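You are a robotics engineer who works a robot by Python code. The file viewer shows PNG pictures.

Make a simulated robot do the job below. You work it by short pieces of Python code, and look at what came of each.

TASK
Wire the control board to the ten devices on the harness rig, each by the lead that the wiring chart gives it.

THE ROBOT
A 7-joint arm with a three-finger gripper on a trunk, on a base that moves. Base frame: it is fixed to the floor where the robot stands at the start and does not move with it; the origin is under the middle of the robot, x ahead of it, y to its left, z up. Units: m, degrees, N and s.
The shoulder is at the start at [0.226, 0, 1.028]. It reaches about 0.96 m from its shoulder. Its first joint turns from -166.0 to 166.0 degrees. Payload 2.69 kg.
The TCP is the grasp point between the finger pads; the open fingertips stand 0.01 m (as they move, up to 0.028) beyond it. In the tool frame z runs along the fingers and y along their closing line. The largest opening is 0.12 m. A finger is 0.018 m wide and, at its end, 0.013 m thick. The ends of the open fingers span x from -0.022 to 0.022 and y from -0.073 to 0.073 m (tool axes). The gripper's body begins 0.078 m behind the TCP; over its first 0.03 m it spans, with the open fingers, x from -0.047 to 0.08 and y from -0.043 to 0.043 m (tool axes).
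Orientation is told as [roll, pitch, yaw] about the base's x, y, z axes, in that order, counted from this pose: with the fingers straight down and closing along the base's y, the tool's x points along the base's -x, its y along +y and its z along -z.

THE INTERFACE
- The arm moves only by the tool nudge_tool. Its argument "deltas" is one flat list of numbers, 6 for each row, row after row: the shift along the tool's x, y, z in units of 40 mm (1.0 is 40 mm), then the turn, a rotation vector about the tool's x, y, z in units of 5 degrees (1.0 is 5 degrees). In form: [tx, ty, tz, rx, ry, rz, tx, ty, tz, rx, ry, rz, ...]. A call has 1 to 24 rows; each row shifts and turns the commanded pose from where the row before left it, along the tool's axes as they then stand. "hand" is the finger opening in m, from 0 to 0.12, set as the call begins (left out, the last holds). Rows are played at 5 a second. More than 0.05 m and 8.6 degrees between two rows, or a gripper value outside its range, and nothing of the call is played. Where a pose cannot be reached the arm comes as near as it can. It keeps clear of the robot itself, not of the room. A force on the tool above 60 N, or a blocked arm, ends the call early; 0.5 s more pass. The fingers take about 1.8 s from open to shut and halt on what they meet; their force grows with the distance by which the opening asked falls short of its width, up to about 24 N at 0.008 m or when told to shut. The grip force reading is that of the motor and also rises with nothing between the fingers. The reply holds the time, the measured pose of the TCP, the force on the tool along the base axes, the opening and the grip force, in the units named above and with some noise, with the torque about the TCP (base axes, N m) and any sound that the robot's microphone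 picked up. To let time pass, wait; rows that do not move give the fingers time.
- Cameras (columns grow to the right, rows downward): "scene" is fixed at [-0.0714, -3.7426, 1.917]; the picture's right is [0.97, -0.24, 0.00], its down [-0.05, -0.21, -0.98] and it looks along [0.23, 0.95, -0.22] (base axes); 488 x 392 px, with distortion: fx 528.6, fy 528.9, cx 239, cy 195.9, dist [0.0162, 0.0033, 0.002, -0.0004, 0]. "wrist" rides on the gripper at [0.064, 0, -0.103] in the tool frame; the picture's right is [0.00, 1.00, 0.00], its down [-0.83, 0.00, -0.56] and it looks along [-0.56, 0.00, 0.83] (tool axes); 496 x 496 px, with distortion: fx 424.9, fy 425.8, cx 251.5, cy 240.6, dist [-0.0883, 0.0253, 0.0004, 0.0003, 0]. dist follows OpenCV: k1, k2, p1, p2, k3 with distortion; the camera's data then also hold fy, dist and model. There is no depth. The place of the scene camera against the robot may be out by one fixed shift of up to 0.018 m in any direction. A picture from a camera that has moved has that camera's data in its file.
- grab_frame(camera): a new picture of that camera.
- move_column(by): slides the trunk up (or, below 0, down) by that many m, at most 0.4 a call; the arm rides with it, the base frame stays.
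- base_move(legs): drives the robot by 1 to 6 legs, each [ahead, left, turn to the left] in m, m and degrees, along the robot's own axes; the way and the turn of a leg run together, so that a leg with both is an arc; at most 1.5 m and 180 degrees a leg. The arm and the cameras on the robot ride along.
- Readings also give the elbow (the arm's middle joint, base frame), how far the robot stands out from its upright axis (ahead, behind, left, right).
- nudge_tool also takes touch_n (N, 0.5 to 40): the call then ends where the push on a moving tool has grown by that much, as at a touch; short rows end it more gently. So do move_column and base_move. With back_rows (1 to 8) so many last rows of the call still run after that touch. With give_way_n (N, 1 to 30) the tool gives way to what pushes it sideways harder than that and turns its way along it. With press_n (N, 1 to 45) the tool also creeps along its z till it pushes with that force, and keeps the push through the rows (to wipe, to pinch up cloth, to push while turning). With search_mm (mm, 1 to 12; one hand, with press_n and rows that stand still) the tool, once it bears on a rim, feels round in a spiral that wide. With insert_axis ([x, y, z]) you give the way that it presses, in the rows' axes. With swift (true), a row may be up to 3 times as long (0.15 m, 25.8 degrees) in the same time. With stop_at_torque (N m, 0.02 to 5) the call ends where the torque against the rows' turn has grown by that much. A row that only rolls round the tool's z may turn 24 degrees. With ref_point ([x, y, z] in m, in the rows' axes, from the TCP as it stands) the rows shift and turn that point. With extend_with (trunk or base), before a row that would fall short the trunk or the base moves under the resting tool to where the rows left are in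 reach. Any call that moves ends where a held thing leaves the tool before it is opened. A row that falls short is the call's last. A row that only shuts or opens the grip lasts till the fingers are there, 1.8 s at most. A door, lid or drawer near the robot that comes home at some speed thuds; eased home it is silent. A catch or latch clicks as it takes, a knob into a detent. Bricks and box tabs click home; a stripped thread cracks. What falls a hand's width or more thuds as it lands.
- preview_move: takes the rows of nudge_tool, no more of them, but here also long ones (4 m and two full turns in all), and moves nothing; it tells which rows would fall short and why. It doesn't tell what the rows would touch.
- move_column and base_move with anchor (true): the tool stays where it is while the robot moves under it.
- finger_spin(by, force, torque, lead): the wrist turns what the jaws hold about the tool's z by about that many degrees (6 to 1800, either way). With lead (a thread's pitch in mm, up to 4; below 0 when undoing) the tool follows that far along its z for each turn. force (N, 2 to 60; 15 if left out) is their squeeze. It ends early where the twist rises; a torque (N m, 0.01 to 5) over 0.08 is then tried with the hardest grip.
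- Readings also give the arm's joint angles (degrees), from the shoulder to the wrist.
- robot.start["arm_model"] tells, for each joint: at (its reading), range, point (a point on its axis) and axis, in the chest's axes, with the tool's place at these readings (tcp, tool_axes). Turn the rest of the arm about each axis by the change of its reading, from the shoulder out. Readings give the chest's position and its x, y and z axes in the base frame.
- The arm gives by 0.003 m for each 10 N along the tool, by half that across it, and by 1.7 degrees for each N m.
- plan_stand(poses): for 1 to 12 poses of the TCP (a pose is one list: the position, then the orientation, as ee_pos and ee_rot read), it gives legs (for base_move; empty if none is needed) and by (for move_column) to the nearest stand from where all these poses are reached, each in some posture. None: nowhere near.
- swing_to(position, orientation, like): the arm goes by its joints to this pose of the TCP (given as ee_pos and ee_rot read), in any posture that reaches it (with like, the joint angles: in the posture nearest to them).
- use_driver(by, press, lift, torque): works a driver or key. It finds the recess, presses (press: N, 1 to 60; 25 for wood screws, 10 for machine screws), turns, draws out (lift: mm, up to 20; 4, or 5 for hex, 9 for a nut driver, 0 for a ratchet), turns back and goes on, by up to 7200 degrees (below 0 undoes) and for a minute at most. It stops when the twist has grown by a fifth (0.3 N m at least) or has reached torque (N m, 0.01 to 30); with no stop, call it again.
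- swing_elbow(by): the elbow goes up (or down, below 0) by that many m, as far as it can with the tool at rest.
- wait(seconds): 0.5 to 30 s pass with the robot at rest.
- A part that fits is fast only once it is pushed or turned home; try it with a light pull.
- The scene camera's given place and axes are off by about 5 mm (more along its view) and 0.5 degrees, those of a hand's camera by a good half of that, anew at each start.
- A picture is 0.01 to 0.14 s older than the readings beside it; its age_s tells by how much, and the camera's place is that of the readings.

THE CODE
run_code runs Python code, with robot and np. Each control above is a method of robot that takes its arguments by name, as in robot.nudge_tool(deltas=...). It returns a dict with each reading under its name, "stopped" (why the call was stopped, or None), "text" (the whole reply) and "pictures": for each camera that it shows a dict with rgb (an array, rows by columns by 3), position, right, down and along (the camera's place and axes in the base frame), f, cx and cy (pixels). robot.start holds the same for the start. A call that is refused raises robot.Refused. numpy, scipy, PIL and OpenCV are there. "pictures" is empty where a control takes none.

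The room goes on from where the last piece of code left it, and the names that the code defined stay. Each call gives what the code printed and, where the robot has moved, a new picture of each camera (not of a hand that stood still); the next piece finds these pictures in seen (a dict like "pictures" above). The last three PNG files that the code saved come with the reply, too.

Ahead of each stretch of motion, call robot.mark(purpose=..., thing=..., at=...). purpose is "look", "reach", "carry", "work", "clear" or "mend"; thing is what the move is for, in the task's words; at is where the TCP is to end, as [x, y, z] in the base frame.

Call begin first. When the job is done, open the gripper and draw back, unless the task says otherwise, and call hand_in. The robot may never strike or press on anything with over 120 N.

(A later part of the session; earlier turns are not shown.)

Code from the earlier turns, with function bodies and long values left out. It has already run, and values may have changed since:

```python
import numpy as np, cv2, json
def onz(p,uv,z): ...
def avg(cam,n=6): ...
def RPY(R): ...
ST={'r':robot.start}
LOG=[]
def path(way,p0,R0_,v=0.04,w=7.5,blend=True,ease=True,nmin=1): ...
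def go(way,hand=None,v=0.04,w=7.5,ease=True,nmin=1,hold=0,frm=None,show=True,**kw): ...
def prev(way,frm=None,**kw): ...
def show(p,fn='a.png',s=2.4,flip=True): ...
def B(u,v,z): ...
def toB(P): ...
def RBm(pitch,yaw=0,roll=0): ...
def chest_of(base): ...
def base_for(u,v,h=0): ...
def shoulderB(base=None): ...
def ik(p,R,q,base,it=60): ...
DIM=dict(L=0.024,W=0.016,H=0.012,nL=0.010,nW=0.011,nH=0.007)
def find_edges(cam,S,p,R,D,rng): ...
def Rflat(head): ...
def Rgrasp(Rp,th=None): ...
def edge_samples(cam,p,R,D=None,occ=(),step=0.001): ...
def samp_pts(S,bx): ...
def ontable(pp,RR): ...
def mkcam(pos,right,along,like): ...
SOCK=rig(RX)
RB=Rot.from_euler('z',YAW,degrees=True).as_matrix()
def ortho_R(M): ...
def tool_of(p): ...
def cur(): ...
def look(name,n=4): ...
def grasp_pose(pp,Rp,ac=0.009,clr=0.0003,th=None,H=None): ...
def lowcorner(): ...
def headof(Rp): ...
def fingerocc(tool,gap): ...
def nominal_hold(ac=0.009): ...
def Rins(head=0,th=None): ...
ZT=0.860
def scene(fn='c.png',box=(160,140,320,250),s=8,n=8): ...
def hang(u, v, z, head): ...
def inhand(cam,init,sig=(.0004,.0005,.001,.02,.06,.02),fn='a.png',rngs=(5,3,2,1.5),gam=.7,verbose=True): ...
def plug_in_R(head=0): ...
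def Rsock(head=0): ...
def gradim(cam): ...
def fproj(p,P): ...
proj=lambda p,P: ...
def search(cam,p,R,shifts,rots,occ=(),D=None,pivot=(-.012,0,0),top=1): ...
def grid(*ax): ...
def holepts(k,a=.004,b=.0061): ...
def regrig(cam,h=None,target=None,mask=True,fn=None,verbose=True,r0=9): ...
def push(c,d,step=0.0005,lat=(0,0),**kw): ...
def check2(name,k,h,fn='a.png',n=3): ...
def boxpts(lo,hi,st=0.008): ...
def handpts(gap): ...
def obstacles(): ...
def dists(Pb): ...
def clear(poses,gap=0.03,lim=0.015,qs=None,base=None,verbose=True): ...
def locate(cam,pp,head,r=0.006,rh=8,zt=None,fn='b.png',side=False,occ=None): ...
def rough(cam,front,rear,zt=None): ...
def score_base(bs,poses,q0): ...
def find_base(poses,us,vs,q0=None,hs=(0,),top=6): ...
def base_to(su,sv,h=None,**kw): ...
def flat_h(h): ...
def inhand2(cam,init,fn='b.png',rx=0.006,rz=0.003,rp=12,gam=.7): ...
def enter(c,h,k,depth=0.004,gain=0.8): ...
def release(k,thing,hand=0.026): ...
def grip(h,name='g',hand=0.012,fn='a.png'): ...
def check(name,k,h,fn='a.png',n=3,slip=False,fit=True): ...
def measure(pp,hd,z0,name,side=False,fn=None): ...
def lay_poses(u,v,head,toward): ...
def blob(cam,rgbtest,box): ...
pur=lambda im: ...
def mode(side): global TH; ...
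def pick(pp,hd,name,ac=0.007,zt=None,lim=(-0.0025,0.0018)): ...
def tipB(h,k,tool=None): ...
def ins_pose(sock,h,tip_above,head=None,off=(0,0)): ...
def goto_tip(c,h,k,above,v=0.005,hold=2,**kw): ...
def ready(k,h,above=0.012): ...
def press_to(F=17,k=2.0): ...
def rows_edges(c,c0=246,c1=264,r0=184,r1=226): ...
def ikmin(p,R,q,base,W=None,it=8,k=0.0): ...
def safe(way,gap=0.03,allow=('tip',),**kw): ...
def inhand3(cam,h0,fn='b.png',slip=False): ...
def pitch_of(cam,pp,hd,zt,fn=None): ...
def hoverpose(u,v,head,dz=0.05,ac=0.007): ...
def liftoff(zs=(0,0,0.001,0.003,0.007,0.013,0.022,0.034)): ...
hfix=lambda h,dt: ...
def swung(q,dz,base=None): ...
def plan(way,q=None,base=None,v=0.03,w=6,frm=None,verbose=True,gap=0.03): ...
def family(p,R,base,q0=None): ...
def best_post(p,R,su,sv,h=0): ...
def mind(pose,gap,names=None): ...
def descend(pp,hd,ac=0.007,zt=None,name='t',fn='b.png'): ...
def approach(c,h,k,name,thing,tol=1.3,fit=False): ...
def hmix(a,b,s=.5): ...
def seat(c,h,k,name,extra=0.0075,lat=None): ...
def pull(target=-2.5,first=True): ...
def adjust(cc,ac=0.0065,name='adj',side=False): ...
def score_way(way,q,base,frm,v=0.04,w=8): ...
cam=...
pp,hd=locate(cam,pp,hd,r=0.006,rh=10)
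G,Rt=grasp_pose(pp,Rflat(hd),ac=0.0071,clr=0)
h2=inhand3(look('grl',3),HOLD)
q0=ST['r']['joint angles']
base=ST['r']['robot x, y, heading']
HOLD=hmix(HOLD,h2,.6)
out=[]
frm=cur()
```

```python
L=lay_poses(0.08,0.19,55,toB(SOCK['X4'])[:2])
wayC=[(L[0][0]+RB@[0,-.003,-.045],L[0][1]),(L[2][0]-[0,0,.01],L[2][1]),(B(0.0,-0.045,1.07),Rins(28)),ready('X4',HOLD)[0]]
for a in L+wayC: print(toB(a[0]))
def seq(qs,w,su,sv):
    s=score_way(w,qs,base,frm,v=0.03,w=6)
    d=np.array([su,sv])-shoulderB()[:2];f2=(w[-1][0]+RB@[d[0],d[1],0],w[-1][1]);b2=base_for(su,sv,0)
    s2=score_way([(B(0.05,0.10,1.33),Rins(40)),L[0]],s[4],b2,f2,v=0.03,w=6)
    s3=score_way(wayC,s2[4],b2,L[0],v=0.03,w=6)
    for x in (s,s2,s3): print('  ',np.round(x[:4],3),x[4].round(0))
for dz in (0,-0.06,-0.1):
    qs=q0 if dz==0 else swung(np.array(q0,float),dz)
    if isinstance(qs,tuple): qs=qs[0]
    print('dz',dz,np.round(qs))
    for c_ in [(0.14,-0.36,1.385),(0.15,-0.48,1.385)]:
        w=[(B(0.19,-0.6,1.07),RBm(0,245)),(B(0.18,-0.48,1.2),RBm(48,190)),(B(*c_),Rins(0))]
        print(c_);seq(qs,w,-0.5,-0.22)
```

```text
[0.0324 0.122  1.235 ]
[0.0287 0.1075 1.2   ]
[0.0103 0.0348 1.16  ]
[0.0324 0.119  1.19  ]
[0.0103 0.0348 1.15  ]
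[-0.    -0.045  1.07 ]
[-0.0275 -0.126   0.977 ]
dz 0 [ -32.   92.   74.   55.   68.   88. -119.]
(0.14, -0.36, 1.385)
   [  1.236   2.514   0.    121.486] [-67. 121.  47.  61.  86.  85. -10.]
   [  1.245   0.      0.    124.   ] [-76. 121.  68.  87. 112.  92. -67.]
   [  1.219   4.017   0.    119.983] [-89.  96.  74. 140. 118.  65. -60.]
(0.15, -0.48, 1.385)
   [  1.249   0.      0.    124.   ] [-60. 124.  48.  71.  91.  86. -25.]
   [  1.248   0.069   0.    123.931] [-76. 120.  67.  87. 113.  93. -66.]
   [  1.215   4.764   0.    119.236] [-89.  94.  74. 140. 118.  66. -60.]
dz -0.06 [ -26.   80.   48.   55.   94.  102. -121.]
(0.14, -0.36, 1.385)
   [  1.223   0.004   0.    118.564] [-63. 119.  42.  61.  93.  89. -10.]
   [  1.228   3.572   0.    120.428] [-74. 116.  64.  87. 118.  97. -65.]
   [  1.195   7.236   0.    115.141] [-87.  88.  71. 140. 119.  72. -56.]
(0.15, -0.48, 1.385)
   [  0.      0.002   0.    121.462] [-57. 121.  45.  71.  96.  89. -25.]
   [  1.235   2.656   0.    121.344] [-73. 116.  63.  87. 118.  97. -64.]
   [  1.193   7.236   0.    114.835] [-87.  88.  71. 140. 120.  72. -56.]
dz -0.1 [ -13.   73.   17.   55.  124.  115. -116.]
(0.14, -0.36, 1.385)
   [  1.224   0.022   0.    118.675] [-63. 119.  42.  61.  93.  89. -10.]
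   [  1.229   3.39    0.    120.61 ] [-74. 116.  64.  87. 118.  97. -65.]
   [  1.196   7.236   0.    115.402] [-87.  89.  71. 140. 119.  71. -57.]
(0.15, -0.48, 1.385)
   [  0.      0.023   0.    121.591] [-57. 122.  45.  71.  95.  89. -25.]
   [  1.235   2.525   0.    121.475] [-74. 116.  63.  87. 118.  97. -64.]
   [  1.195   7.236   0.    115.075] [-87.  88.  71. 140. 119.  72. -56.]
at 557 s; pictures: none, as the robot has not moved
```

```python
for r in LOG:
    if 'elbow' in r and r['elbow'][2]>1.14:
        ch=np.array(r['chest position']);Rc=np.array(r['chest axes'])
        print(r['time_s'],toB(np.array(r['ee_pos'])).round(2),np.round(r['joint angles']),'elbow rel chest',(Rc@(np.array(r['elbow'])-ch)).round(3),'chest',toB(ch).round(2),(r['stopped'] or '')[:90])
```

```text
2.0 [-0.21  0.04  1.1 ] [-106.  112.   61.   97. -118. -114.   -3.] elbow rel chest [0.039 0.323 0.151] chest [-0.58 -0.29  1.03] 
3.4 [-0.1   0.04  1.17] [ -96.  112.   56.   86. -112. -100.   -3.] elbow rel chest [0.095 0.324 0.154] chest [-0.58 -0.29  1.03] 
5.8 [-0.1  -0.29  1.06] [ -63.  117.   67.  106. -129. -106.  -54.] elbow rel chest [0.273 0.266 0.173] chest [-0.59 -0.29  1.03] 
8.2 [-0.04 -0.6   1.14] [  -6.  123.   79.   67. -118. -112.  -70.] elbow rel chest [ 0.404 -0.004  0.2  ] chest [-0.59 -0.29  1.03] 
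14.6 [-0.08 -0.55  1.02] [-13. 111.  89.  71.  37. 113. -69.] elbow rel chest [0.438 0.042 0.128] chest [-0.58 -0.29  1.03] 
26.0 [-0.04 -0.54  1.01] [-17. 115.  89.  77.  50. 103. -66.] elbow rel chest [0.421 0.058 0.154] chest [-0.58 -0.29  1.03] stopped in row 8: the held thing left the tool; the commanded pose is now the measured one
35.6 [-0.05 -0.55  1.02] [-18. 116.  86.  81.  53. 102. -69.] elbow rel chest [0.416 0.066 0.158] chest [-0.58 -0.29  1.03] 
40.2 [ 0.13 -0.53  1.25] [-17. 116.  63.  80. 119.  96. -60.] elbow rel chest [0.414 0.063 0.173] chest [-0.58 -0.29  1.03] 
48.6 [0.09 0.14 1.23] [-65. 107.  59.  67. 134.  94. -50.] elbow rel chest [0.272 0.294 0.122] chest [-0.58 -0.29  1.03] 
106.7 [-0.13  0.3   0.93] [-78. 113. 107.  73.  69. 115.  10.] elbow rel chest [0.204 0.319 0.13 ] chest [-0.55 -0.1   1.03] 
109.7 [-0.12  0.3   0.9 ] [-77. 110. 108.  73.  70. 113.  10.] elbow rel chest [0.207 0.324 0.112] chest [-0.55 -0.1   1.03] stopped in row 13: the force on the tool changed by as much as was asked; the commanded po
110.4 [-0.12  0.3   0.9 ] [-78. 110. 108.  74.  70. 113.   9.] elbow rel chest [0.207 0.328 0.115] chest [-0.55 -0.1   1.03] 
111.5 [-0.12  0.3   0.9 ] [-78. 110. 108.  74.  70. 113.   9.] elbow rel chest [0.208 0.329 0.112] chest [-0.55 -0.1   1.03] 
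118.8 [-0.    0.22  1.31] [-97. 113.  47.  85.  70.  76.  -6.] elbow rel chest [0.085 0.325 0.161] chest [-0.55 -0.1   1.03] 
125.6 [ 0.04 -0.05  1.34] [-71. 114.  40.  87.  68.  81.  -8.] elbow rel chest [0.222 0.295 0.175] chest [-0.55 -0.1   1.03] 
130.4 [ 0.   -0.55  1.34] [-71. 114.  40.  87.  68.  81.  -8.] elbow rel chest [0.221 0.292 0.175] chest [-0.59 -0.6   1.03] 
158.1 [ 0.06 -0.62  1.05] [-46. 108.  70.  92.  86. 105. -75.] elbow rel chest [0.361 0.223 0.123] chest [-0.59 -0.6   1.03] 
168.8 [ 0.01 -0.58  1.  ] [ -51.  116.   83.   96.   73.  101. -123.] elbow rel chest [0.33  0.228 0.166] chest [-0.59 -0.6   1.03] 
171.4 [-0.01 -0.4   0.95] [ -56.  119.  101.  106.   99.  108. -133.] elbow rel chest [0.303 0.247 0.165] chest [-0.59 -0.6   1.03] 
172.7 [ 0.   -0.4   0.94] [ -55.  118.  102.  105.  100.  107. -134.] elbow rel chest [0.31  0.246 0.163] chest [-0.59 -0.6   1.03] 
174.9 [-0.   -0.4   0.94] [ -55.  118.  102.  105.  100.  107. -134.] elbow rel chest [0.31  0.247 0.16 ] chest [-0.59 -0.6   1.03] stopped in row 8: the force on the tool changed by as much as was asked; the commanded pos
178.2 [-0.   -0.41  0.93] [ -54.  117.  104.  105.  101.  107. -136.] elbow rel chest [0.322 0.244 0.153] chest [-0.59 -0.6   1.03] 
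179.6 [ 0.   -0.4   0.93] [ -56.  117.  102.  105.  100.  107. -134.] elbow rel chest [0.309 0.249 0.16 ] chest [-0.59 -0.6   1.03] 
180.5 [ 0.   -0.4   0.94] [ -55.  118.  102.  105.  100.  107. -134.] elbow rel chest [0.313 0.245 0.157] chest [-0.59 -0.6   1.03] 
183.7 [-0.   -0.41  0.93] [ -55.  117.  104.  105.  100.  107. -135.] elbow rel chest [0.316 0.248 0.154] chest [-0.59 -0.6   1.03] 
187.0 [-0.   -0.4   0.93] [ -55.  117.  102.  104.   99.  107. -134.] elbow rel chest [0.313 0.246 0.16 ] chest [-0.59 -0.6   1.03] 
190.0 [-0.   -0.4   0.93] [ -55.  117.  104.  105.  101.  107. -135.] elbow rel chest [0.314 0.246 0.152] chest [-0.59 -0.6   1.03] 
191.1 [-0.   -0.4   0.93] [ -55.  117.  104.  105.  101.  107. -135.] elbow rel chest [0.319 0.243 0.154] chest [-0.59 -0.6   1.03] 
192.0 [-0.   -0.4   0.93] [ -55.  117.  103.  105.  100.  107. -135.] elbow rel chest [0.315 0.245 0.154] chest [-0.59 -0.6   1.03] 
192.7 [ 0.   -0.4   0.93] [ -55.  117.  103.  105.  100.  107. -134.] elbow rel chest [0.312 0.25  0.159] chest [-0.59 -0.61  1.03] 
193.4 [ 0.   -0.4   0.93] [ -55.  117.  103.  105.  100.  107. -134.] elbow rel chest [0.312 0.25  0.159] chest [-0.59 -0.61  1.03] 
196.2 [-0.   -0.41  0.93] [ -54.  117.  104.  105.  101.  107. -136.] elbow rel chest [0.32  0.247 0.153] chest [-0.59 -0.6   1.03] 
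197.1 [-0.   -0.4   0.93] [ -55.  117.  103.  105.  100.  107. -135.] elbow rel chest [0.313 0.245 0.159] chest [-0.59 -0.6   1.03] 
198.0 [-0.   -0.4   0.93] [ -56.  117.  103.  105.  100.  106. -135.] elbow rel chest [0.311 0.245 0.157] chest [-0.59 -0.6   1.03] 
199.1 [-0.   -0.4   0.93] [ -56.  117.  103.  105.  100.  106. -135.] elbow rel chest [0.311 0.245 0.157] chest [-0.59 -0.6   1.03] 
202.3 [ 0.1  -0.47  1.1 ] [-54. 112.  71.  73.  82. 102. -34.] elbow rel chest [0.318 0.247 0.146] chest [-0.59 -0.6   1.03] 
204.7 [ 0.1  -0.47  1.1 ] [-69. 110.  65.  85.  80. 103. -34.] elbow rel chest [0.251 0.3   0.137] chest [-0.52 -0.66  1.03] 
214.6 [ 0.21 -0.43  1.  ] [-43. 108.  88.  50.  91. 105.  84.] elbow rel chest [0.372 0.206 0.116] chest [-0.52 -0.66  1.03] stopped in row 8: the held thing left the tool; the commanded pose is now the measured one
265.2 [ 0.07 -0.45  1.11] [-79. 116.  66. 101.  85.  96. -71.] elbow rel chest [0.194 0.305 0.172] chest [-0.52 -0.66  1.03] stopped in row 16: the arm was blocked (arm near the robot's body); the commanded pose is 
266.6 [ 0.07 -0.45  1.11] [-73. 106.  59. 101.  94. 108. -71.] elbow rel chest [0.228 0.321 0.114] chest [-0.52 -0.66  1.03] 
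295.8 [-0.08 -0.76  0.93] [-48. 107.  88. 109.  42.  98. -71.] elbow rel chest [0.358 0.232 0.108] chest [-0.52 -0.66  1.03] 
299.5 [ 0.19 -0.74  1.12] [-45. 111.  70. 103. 112.  86. -70.] elbow rel chest [0.359 0.214 0.141] chest [-0.52 -0.66  1.03] 
303.0 [ 0.19 -0.47  1.36] [-54. 115.  43.  66. 111.  92. -24.] elbow rel chest [0.303 0.24  0.177] chest [-0.52 -0.66  1.03] 
311.0 [ 0.1  -0.    1.36] [-54. 115.  43.  66. 111.  92. -24.] elbow rel chest [0.306 0.24  0.178] chest [-0.61 -0.2   1.03] 
318.0 [0.08 0.14 1.24] [-60. 111.  63.  76. 132. 103. -62.] elbow rel chest [0.292 0.271 0.143] chest [-0.61 -0.2   1.03] 
344.0 [0.08 0.15 1.04] [-49. 107.  76.  27.  83. 106.  61.] elbow rel chest [0.347 0.231 0.114] chest [-0.61 -0.2   1.03] 
345.4 [0.14 0.17 1.04] [-49. 107.  76.  28.  83. 106.  61.] elbow rel chest [0.349 0.234 0.112] chest [-0.55 -0.18  1.03] 
381.7 [-0.05  0.25  0.93] [-58. 112. 124.  45.  64. 116.  24.] elbow rel chest [0.305 0.276 0.117] chest [-0.55 -0.18  1.02] 
383.1 [-0.02  0.25  0.94] [-71. 118. 114.  59.  57.  98.  13.] elbow rel chest [0.239 0.298 0.153] chest [-0.55 -0.18  1.02] 
391.3 [0.12 0.04 1.36] [-59. 122.  49.  71. 114.  98. -41.] elbow rel chest [0.275 0.241 0.206] chest [-0.55 -0.18  1.02] 
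397.8 [ 0.13 -0.4   1.36] [-59. 122.  49.  71. 114.  98. -41.] elbow rel chest [0.274 0.242 0.21 ] chest [-0.54 -0.61  1.02] 
443.9 [ 0.18 -0.38  1.03] [-65. 111.  81.  83.  92.  83. -60.] elbow rel chest [0.274 0.289 0.133] chest [-0.54 -0.61  1.02] 
469.9 [-0.05 -0.48  0.93] [-65. 111.  95.  93.  49. 110. -39.] elbow rel chest [0.275 0.287 0.127] chest [-0.54 -0.61  1.02] 
473.1 [ 0.2  -0.53  1.04] [-62. 110.  79. 101. 105.  70. -58.] elbow rel chest [0.289 0.278 0.132] chest [-0.54 -0.62  1.02] 
476.5 [ 0.19 -0.44  1.39] [-44. 122.  46.  53. 118.  95. -25.] elbow rel chest [0.325 0.183 0.215] chest [-0.54 -0.62  1.02] 
483.4 [ 0.13 -0.03  1.39] [-44. 122.  46.  53. 118.  95. -26.] elbow rel chest [0.326 0.183 0.214] chest [-0.6  -0.21  1.02] 
489.0 [0.04 0.19 1.24] [-70. 106.  54.  80. 132. 100. -51.] elbow rel chest [0.243 0.306 0.117] chest [-0.6  -0.21  1.02] 
491.2 [0.04 0.19 1.24] [-70. 106.  54.  80. 131. 100. -51.] elbow rel chest [0.243 0.306 0.117] chest [-0.6  -0.21  1.02]
at 557 s; pictures: none, as the robot has not moved
```

```python
def danger(q): return q[1]-np.interp(q[0],[-110,-78,-70,-60,-50],[112,113,115,122,124])
def score_way(way,q,base,frm,v=0.03,w=6):
    q=np.array(q,float);ps=path(way,*frm,v,w);dg=-99;mm=999;err=0;qd=q
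    for p,R in ps:
        q1,e,el,m=ikmin(p,R,q,base,it=5)
        if e>0.002: q1,e,el,m=ik(p,R,q,base,it=14)
        q=q1;mm=min(mm,m);err=max(err,e)
        if danger(q)>dg: dg=danger(q);qd=q
    return dg,mm,err,len(ps),q,qd
def ps_(s): print('  danger %.1f margin %.1f err %.3f rows %d'%s[:4],s[4].round(0),'worst',s[5][:2].round(0))
for c_ in [(0.18,-0.44,1.375),(0.17,-0.40,1.375)]:
    w=[(B(0.19,-0.6,1.07),RBm(0,245)),(B(0.19,-0.50,1.2),RBm(48,190)),(B(*c_),Rins(0))]
    s=score_way(w,q0,base,cur());print(c_);ps_(s)
    for su,sv in [(-0.50,-0.22),(-0.54,-0.24),(-0.55,-0.20)]:
        print(su,sv)
        d=np.array([su,sv])-shoulderB()[:2];f2=(w[-1][0]+RB@[d[0],d[1],0],w[-1][1]);b2=base_for(su,sv,0)
        s2=score_way([(B(0.07,0.10,1.33),Rins(40)),L[0]],s[4],b2,f2);ps_(s2)
        s3=score_way(wayC,s2[4],b2,L[0]);ps_(s3)
for su,sv in [(-0.50,-0.22),(-0.54,-0.24),(-0.55,-0.20)]:
    print(su,sv,[round(best_post(*x,su,sv)[0],1) for x in (ins_pose('X4',HOLD,0),hoverpose(0.07,0.18,55,0),ins_pose('PRESS',HOLD,0))])
```

```text
(0.18, -0.44, 1.375)
  danger 1.2 margin 0.6 err 0.000 rows 27 [-59. 123.  52.  64.  89.  82. -18.] worst [-59. 123.]
-0.5 -0.22
  danger 7.6 margin 0.3 err 0.000 rows 12 [-75. 120.  67.  87. 114.  93. -66.] worst [-69. 123.]
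  danger 5.3 margin 5.2 err 0.000 rows 16 [-88.  94.  73. 140. 118.  67. -59.] worst [-76. 119.]
-0.54 -0.24
  danger 3.6 margin 0.3 err 0.000 rows 12 [-69. 119.  71.  77. 116.  90. -62.] worst [-69. 119.]
  danger 3.2 margin 5.6 err 0.000 rows 16 [-86.  94.  76. 132. 118.  63. -55.] worst [-70. 118.]
-0.55 -0.2
  danger 2.5 margin 0.0 err 0.000 rows 12 [-65. 119.  71.  79. 117.  94. -65.] worst [-61. 124.]
  danger 0.7 margin 5.4 err 0.000 rows 16 [-79.  95.  76. 132. 121.  68. -61.] worst [-66. 119.]
(0.17, -0.4, 1.375)
  danger 1.6 margin 1.9 err 0.000 rows 28 [-62. 122.  50.  62.  88.  82. -14.] worst [-62. 122.]
-0.5 -0.22
  danger 8.2 margin 0.0 err 0.000 rows 12 [-76. 120.  67.  87. 113.  93. -67.] worst [-69. 124.]
  danger 6.0 margin 4.6 err 0.000 rows 16 [-89.  95.  74. 140. 118.  66. -60.] worst [-76. 119.]
-0.54 -0.24
  danger 4.7 margin 0.3 err 0.000 rows 12 [-69. 119.  71.  77. 116.  90. -62.] worst [-64. 124.]
  danger 3.3 margin 5.5 err 0.000 rows 16 [-86.  94.  76. 132. 118.  63. -55.] worst [-70. 118.]
-0.55 -0.2
  danger 3.9 margin 0.0 err 0.000 rows 12 [-65. 120.  71.  79. 117.  94. -66.] worst [-63. 124.]
  danger 0.9 margin 5.3 err 0.000 rows 16 [-79.  95.  76. 132. 121.  67. -61.] worst [-66. 119.]
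-0.5 -0.22 [np.float64(5.6), 25, np.float64(0.3)]
-0.54 -0.24 [np.float64(13.3), 25, np.float64(7.5)]
-0.55 -0.2 [np.float64(13.1), 25, np.float64(4.1)]
at 557 s; pictures: none, as the robot has not moved
```

```python
w=[(B(0.195,-0.6,1.07),RBm(0,245)),(B(0.19,-0.50,1.2),RBm(48,190)),(B(0.185,-0.44,1.378),Rins(0))]
t=prev(w);print(t)
if t.startswith('every'):
    r=go(w,v=0.028,w=6,hold=1)
    cam=look('gr_up',2);h3=inhand3(cam,HOLD)
    scene(box=(190,110,310,240),s=8)
```

```text
every row is in reach
t 560.2 p [1.0569, 0.0794, 1.1422] r [6.6, 27.1, -131.1] F [-0.2, 0.8, -0.3] gap 0.0162 gf 9.6 q [-45.6, 116.6, 70.4, 78.4, 91.3, 99.4, -71.2] stop None ["joints allow a turn about the tool's z of: [240.0, -100.0]", 'stops so far: 1']
t 563.4 p [1.0265, 0.1821, 1.3789] r [0.1, 56.4, -168.5] F [0.0, 0.9, 0.7] gap 0.0164 gf 9.0 q [-53.4, 118.0, 42.3, 64.0, 101.4, 89.9, -17.6] stop None ["joints allow a turn about the tool's z of: [190.0, -160.0]", 'stops so far: 1']
search score 0.505 [ 0.  0. -0.] (0, np.float64(0.5), 0)
in hand [-4.39 -0.03 37.87] tip [-12.3   -0.03  43.65] turn [ 0.   2.2 -0.1] finger corner a,h [7.4 6.6] W 15.77
at 565 s; pictures: scene, wrist, b.png, c.png
```

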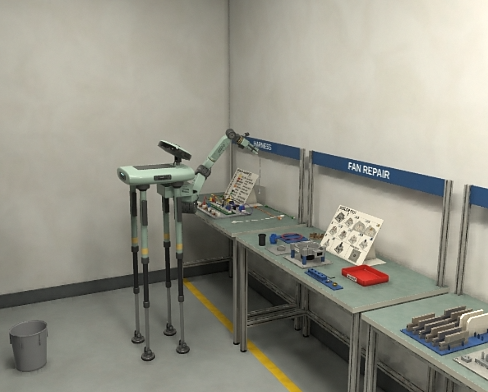

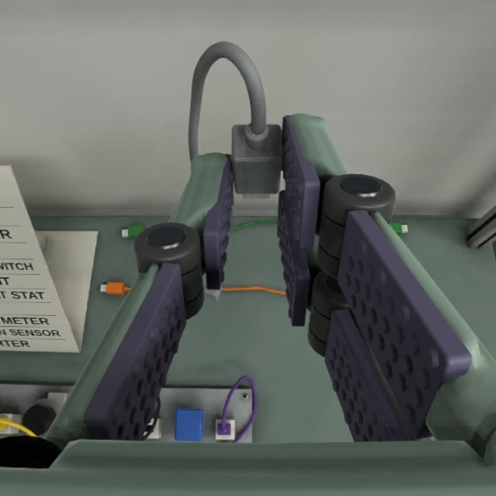

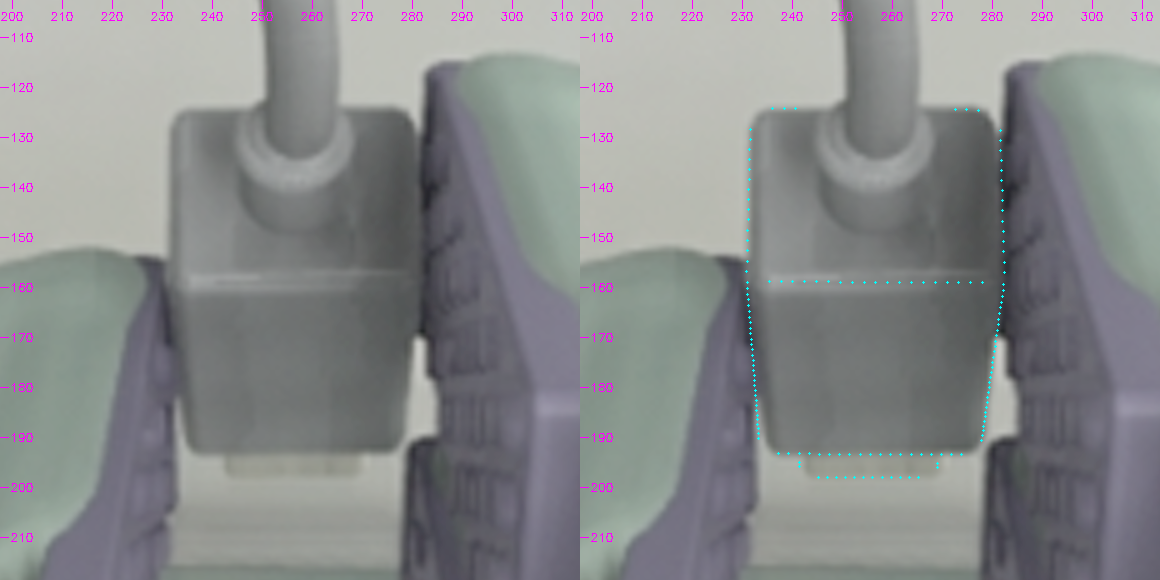

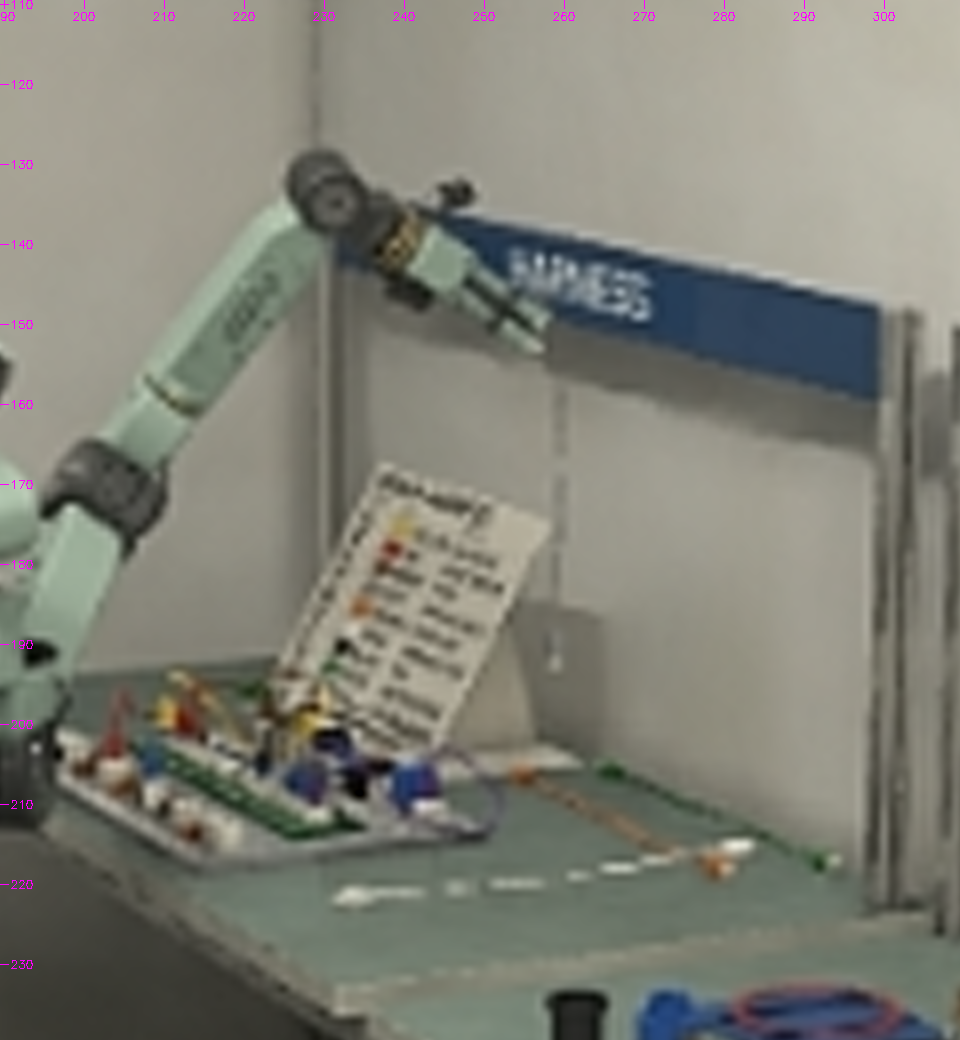

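```python
HOLD=hmix(HOLD,h3,.5)
base_to(-0.545,-0.23)
wB=[(B(0.05,0.10,1.345),Rins(38)),L[0]]
ps_(score_way(wB,ST['r']['joint angles'],ST['r']['robot x, y, heading'],cur()))
t=prev(wB);print(t)
if t.startswith('every'):
    r=go(wB,v=0.024,w=5,hold=1)
    cam=look('gr_L0',2);show(cam,flip=False)
    scene(box=(160,130,280,230),s=9)
```

```text
t 568.8 p [0.8278, 0.517, 1.3782] r [0.0, 56.3, -168.2] F [0.2, -0.2, -0.3] gap 0.0164 gf 9.5 q [-53.5, 118.0, 42.4, 64.1, 101.4, 89.9, -17.7] stop None ['stops so far: 1']
shoulder [-0.5527 -0.2279  1.028 ]
  danger -2.5 margin 3.9 err 0.000 rows 12 [-63. 113.  64.  76. 127.  97. -59.] worst [-57. 120.]
every row is in reach
t 572.4 p [0.7712, 0.7046, 1.2378] r [0.3, 56.0, -113.1] F [0.6, -0.9, -0.6] gap 0.0161 gf 9.4 q [-62.1, 110.4, 60.5, 75.7, 130.0, 99.0, -57.3] stop None ["joints allow a turn about the tool's z of: [230.0, -130.0]", 'stops so far: 1']
at 577 s; pictures: scene, wrist, a.png, c.png
```

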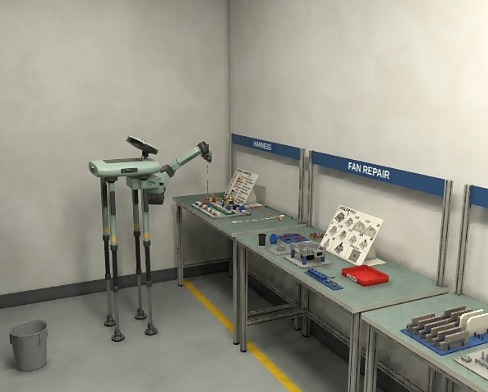

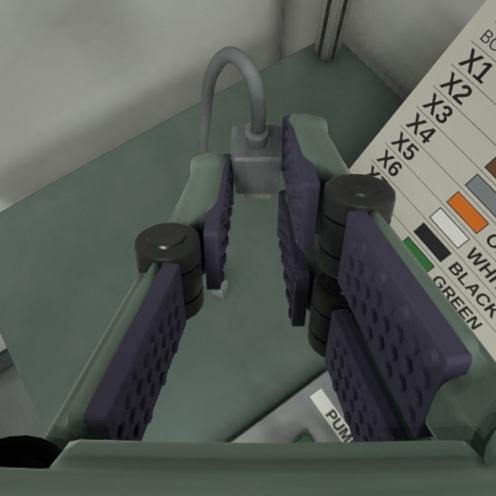

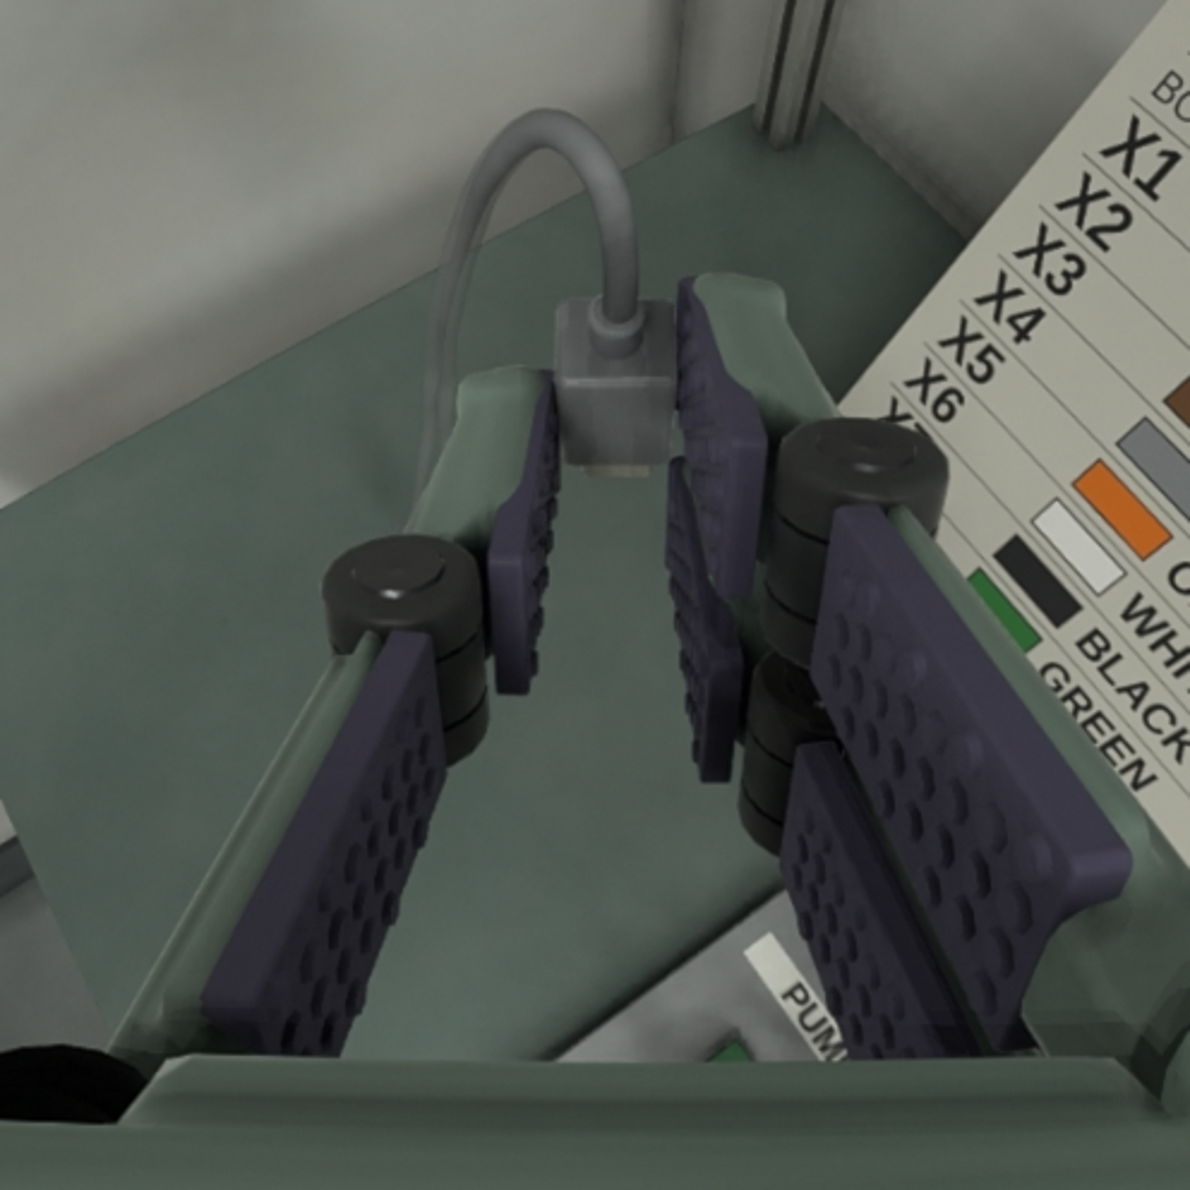

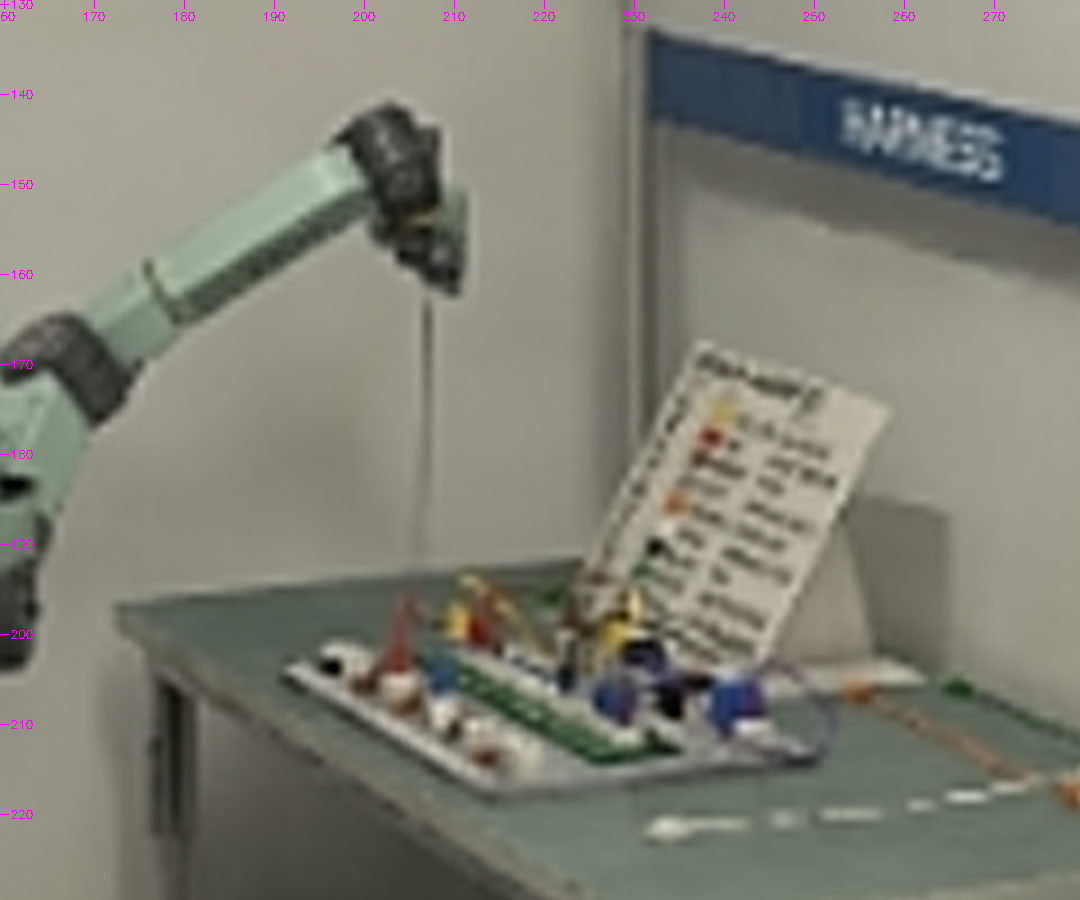

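```python
cam=look('gr_L0b',1)
print(toB(onz(cam,[(222,290)],0.895)))
ps_(score_way(wayC,ST['r']['joint angles'],ST['r']['robot x, y, heading'],cur()))
wayC[-1]=ready('X4',HOLD)[0]
res=plan(wayC,gap=0.016);t=prev(wayC);print(t)
if t.startswith('every') and not [k for k in res if k[0]!='body']:
    r=go(wayC,v=0.022,w=5,hold=2)
    c,h=check('x4a','X4',HOLD)
```

```text
[[0.0502 0.2006 0.895 ]]
  danger -11.0 margin 8.0 err 0.000 rows 16 [-78.  80.  69. 131. 124.  78. -48.] worst [-62. 109.]
plan: err 0.000 margin 8 elbow z 0.97 elbow by body z 1.09 [-78.  79.  69. 131. 125.  77. -48.] rows 16 near {}
every row is in reach
t 581.7 p [0.7603, 0.4496, 0.9755] r [-0.1, 53.2, -168.6] F [-0.4, -0.2, -0.3] gap 0.0167 gf 9.1 q [-80.7, 86.0, 71.6, 131.4, 121.8, 72.0, -51.9] stop None ['mean force: [0.21, -0.24, -0.04]', "joints allow a turn about the tool's z of: [110.0, -170.0]", 'stops so far: 1']
search score 0.463 [0.  0.  0.3] (0, np.float64(0.5), 0)
in hand [-4.46  0.02 37.77] tip [-12.42   0.03  43.48] turn [ 0.   1.7 -0.1] finger corner a,h [7.4 6.6] W 15.81
reg {'X6': 40, 'X4': 40} rms 0.25 shift [-1.42 -0.76 -0.67] [-0.13  0.04  0.12]
tip rel socket mm [-2.1  -0.15 39.54] tilt [-0.1  1.2  0. ]
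at 582 s; pictures: scene, wrist, a.png
```

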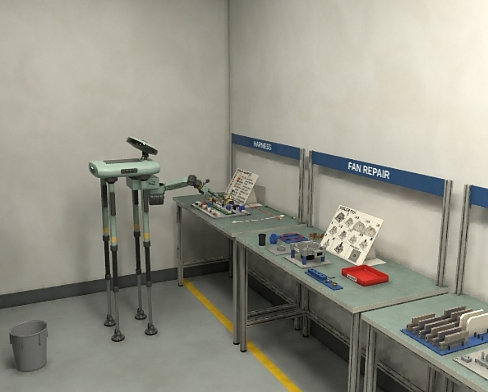

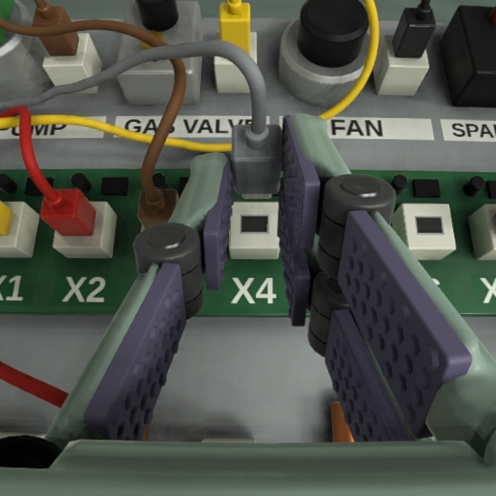

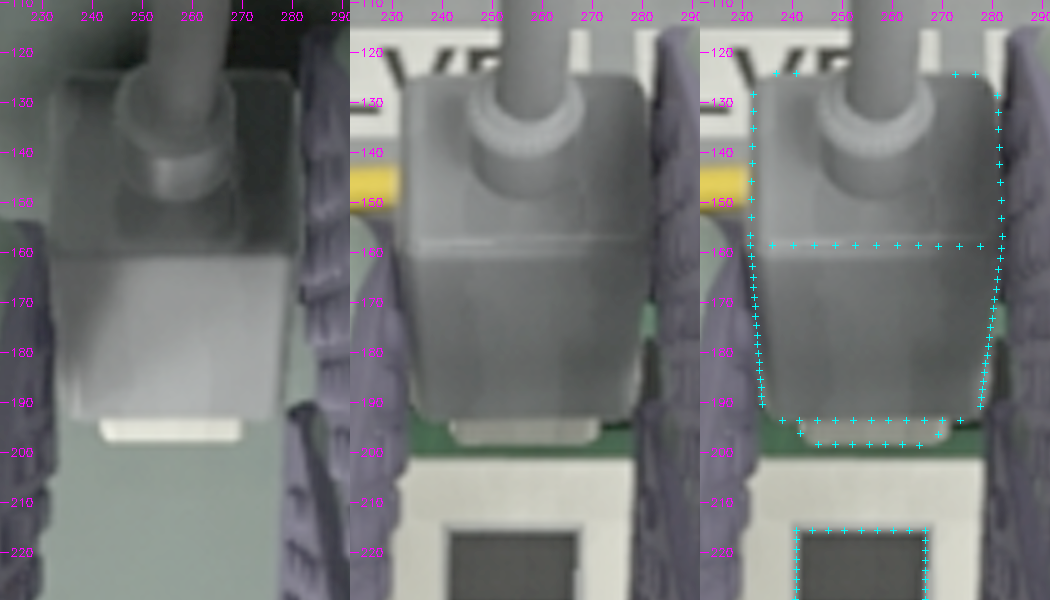

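```python
h=hmix(HOLD,h,.6)
goto_tip(c,h,'X4',0.010,v=0.012,hold=2)
c,h=check('x4b','X4',h,fit=False)
c,h=approach(c,h,'X4','x4c','grey lead into X4')
```

```text
t 583.0 p [0.7616, 0.4517, 0.9429] r [-0.5, 53.9, -168.8] F [0.1, -0.6, 0.6] gap 0.0167 gf 9.4 q [-81.7, 82.8, 76.1, 132.7, 127.6, 70.3, -52.5] stop None ['mean force: [0.04, -0.18, -0.02]', "joints allow a turn about the tool's z of: [100.0, -170.0]", 'stops so far: 1']
reg {'X6': 40, 'X4': 23} rms 0.16 shift [-0.49 -1.   -1.  ] [-0.06  0.03 -0.07]
tip rel socket mm [-0.2   0.87  9.21] tilt [0.2 0.1 0.2]
t 583.9 p [0.7609, 0.4499, 0.9391] r [-0.4, 53.9, -168.8] F [1.0, -0.2, 0.3] gap 0.0167 gf 8.9 q [-81.7, 82.3, 76.8, 133.0, 128.5, 70.2, -52.7] stop None ['mean force: [-0.05, -0.23, -0.1]', "joints allow a turn about the tool's z of: [100.0, -170.0]", 'stops so far: 1']
reg {'X6': 40, 'X4': 16} rms 0.19 shift [-1.12 -1.82 -1.82] [-0.05  0.03 -0.08]
tip rel socket mm [-0.59 -0.24  3.54] tilt [0.1 0.1 0.1]
t 586.6 p [0.761, 0.4516, 0.9315] r [-0.3, 53.9, -168.9] F [0.6, 0.8, 1.0] gap 0.0167 gf 8.8 q [-82.2, 81.6, 77.6, 133.2, 129.3, 69.5, -52.3] stop stopped in row 11: the force on the tool changed by as much as was asked; the commanded pose now lies on the row's line, as far along as the tool got ["joints allow a turn about the tool's z of: [100.0, -170.0]", 'stops so far: 1', "stopped in row 11: the force on the tool changed by as much as was asked; the commanded pose now lies on the row's line, as far along as the tool got"]
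reg {'X6': 40} rms 0.18 shift [-0.91 -1.07 -2.42] [-0.11 -0.02  0.07]
tip rel socket mm [-0.09 -0.16 -2.42] tilt [ 0.1 -0.1 -0.1]
at 587 s; pictures: scene, wrist, b.png, a.png
```

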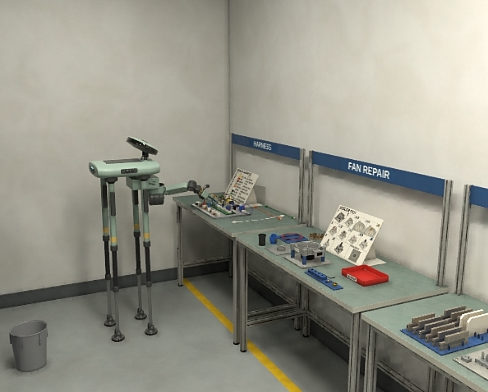

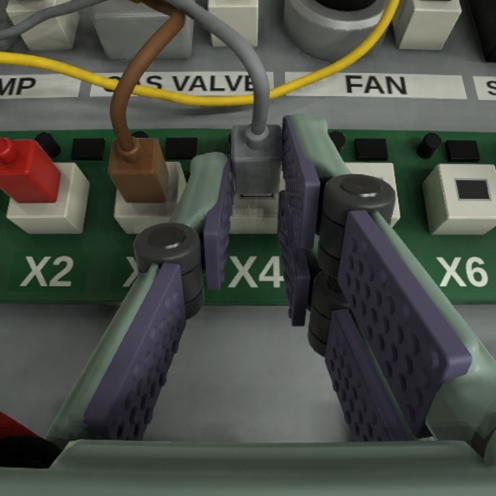

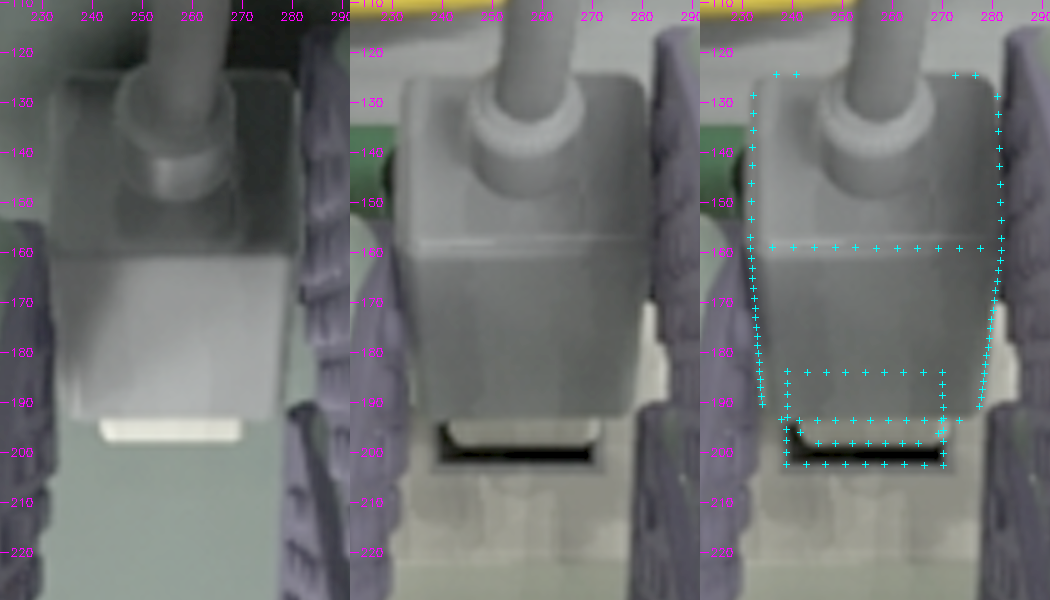

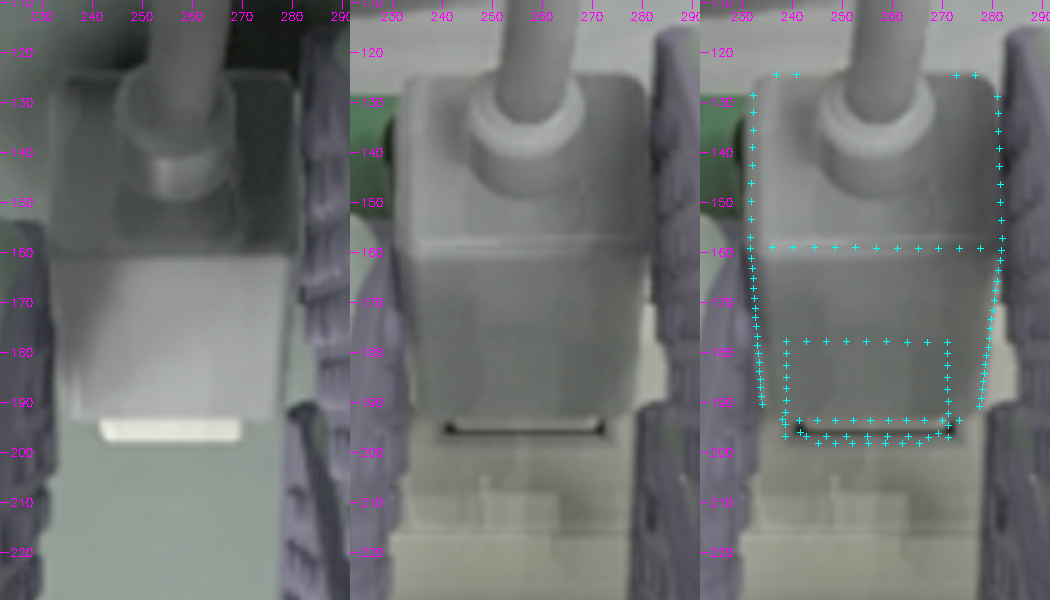

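```python
c,ok=seat(c,h,'X4','x4s',lat=(0,0))
```

```text
t 589.8 p [0.7607, 0.451, 0.9252] r [-0.3, 55.0, -168.8] F [-1.1, 0.5, 14.4] gap 0.0161 gf 23.9 q [-82.7, 80.2, 79.1, 133.8, 132.1, 68.7, -52.7] stop None ["joints allow a turn about the tool's z of: [100.0, -170.0]", 'heard: snap', 'stops so far: 1']
sank 9.2 mm
 up 6.9 mm -> 2.0 N []
 up 2.6 mm -> -5.2 N []
pull: rose 1.8 mm holds True
snapped True holds True
at 592 s; pictures: scene, wrist, a.png
```

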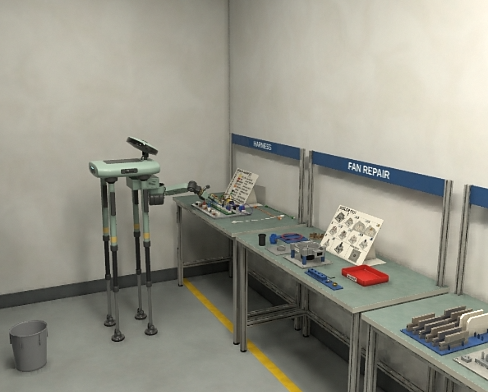

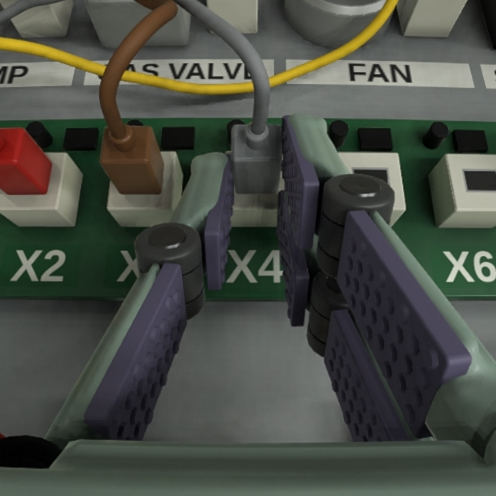

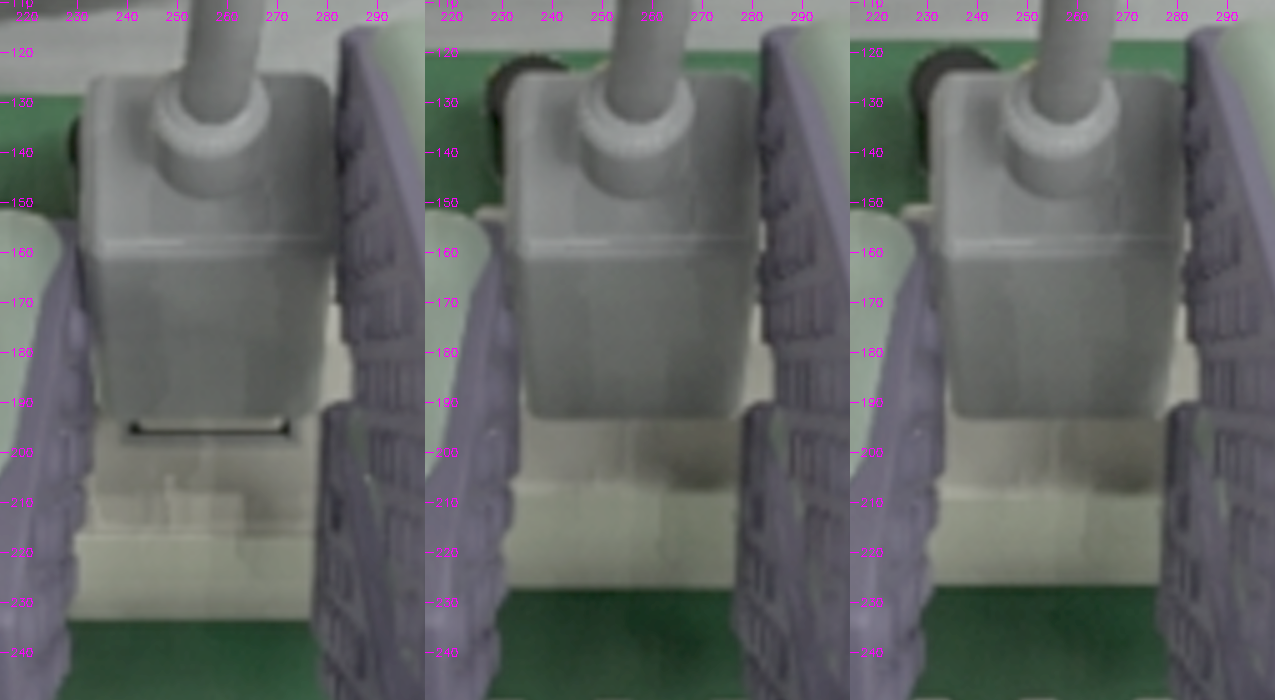

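```python
scene(box=(180,175,240,215),s=18,n=16)
sc=avg('scene',4)
print(proj(sc,np.array([B(0.05,0.19,0.867),B(0.0,0.19,0.867),B(0.05,0.14,0.867)])))
for dz in (0.06,):
    hv=hoverpose(0.05,0.185,75,dz)
    p,R=cur();back=(p-R[:,2]*0.03+np.array([0,0,0.035]),R)
    w=[back,(B(-0.05,-0.08,1.06),RBm(50,175)),(B(0.0,0.10,1.05),RBm(5,130)),hv]
    plan(w);ps_(score_way(w,ST['r']['joint angles'],ST['r']['robot x, y, heading'],cur()));print(prev(w))
```

```text
[[209.0356 199.1422]
 [203.8068 199.6849]
 [211.1889 200.2841]]
plan: err 0.000 margin 6 elbow z 0.98 elbow by body z 1.12 [-60. 105.  92.  69. 109.  89.  97.] rows 28 near {('plug X3', 'tip'): (5.1, 0)}
  danger -13.2 margin 5.6 err 0.000 rows 28 [-60. 105.  92.  69. 109.  89.  97.] worst [-71. 102.]
every row is in reach
at 592 s; pictures: scene, wrist, c.png
```

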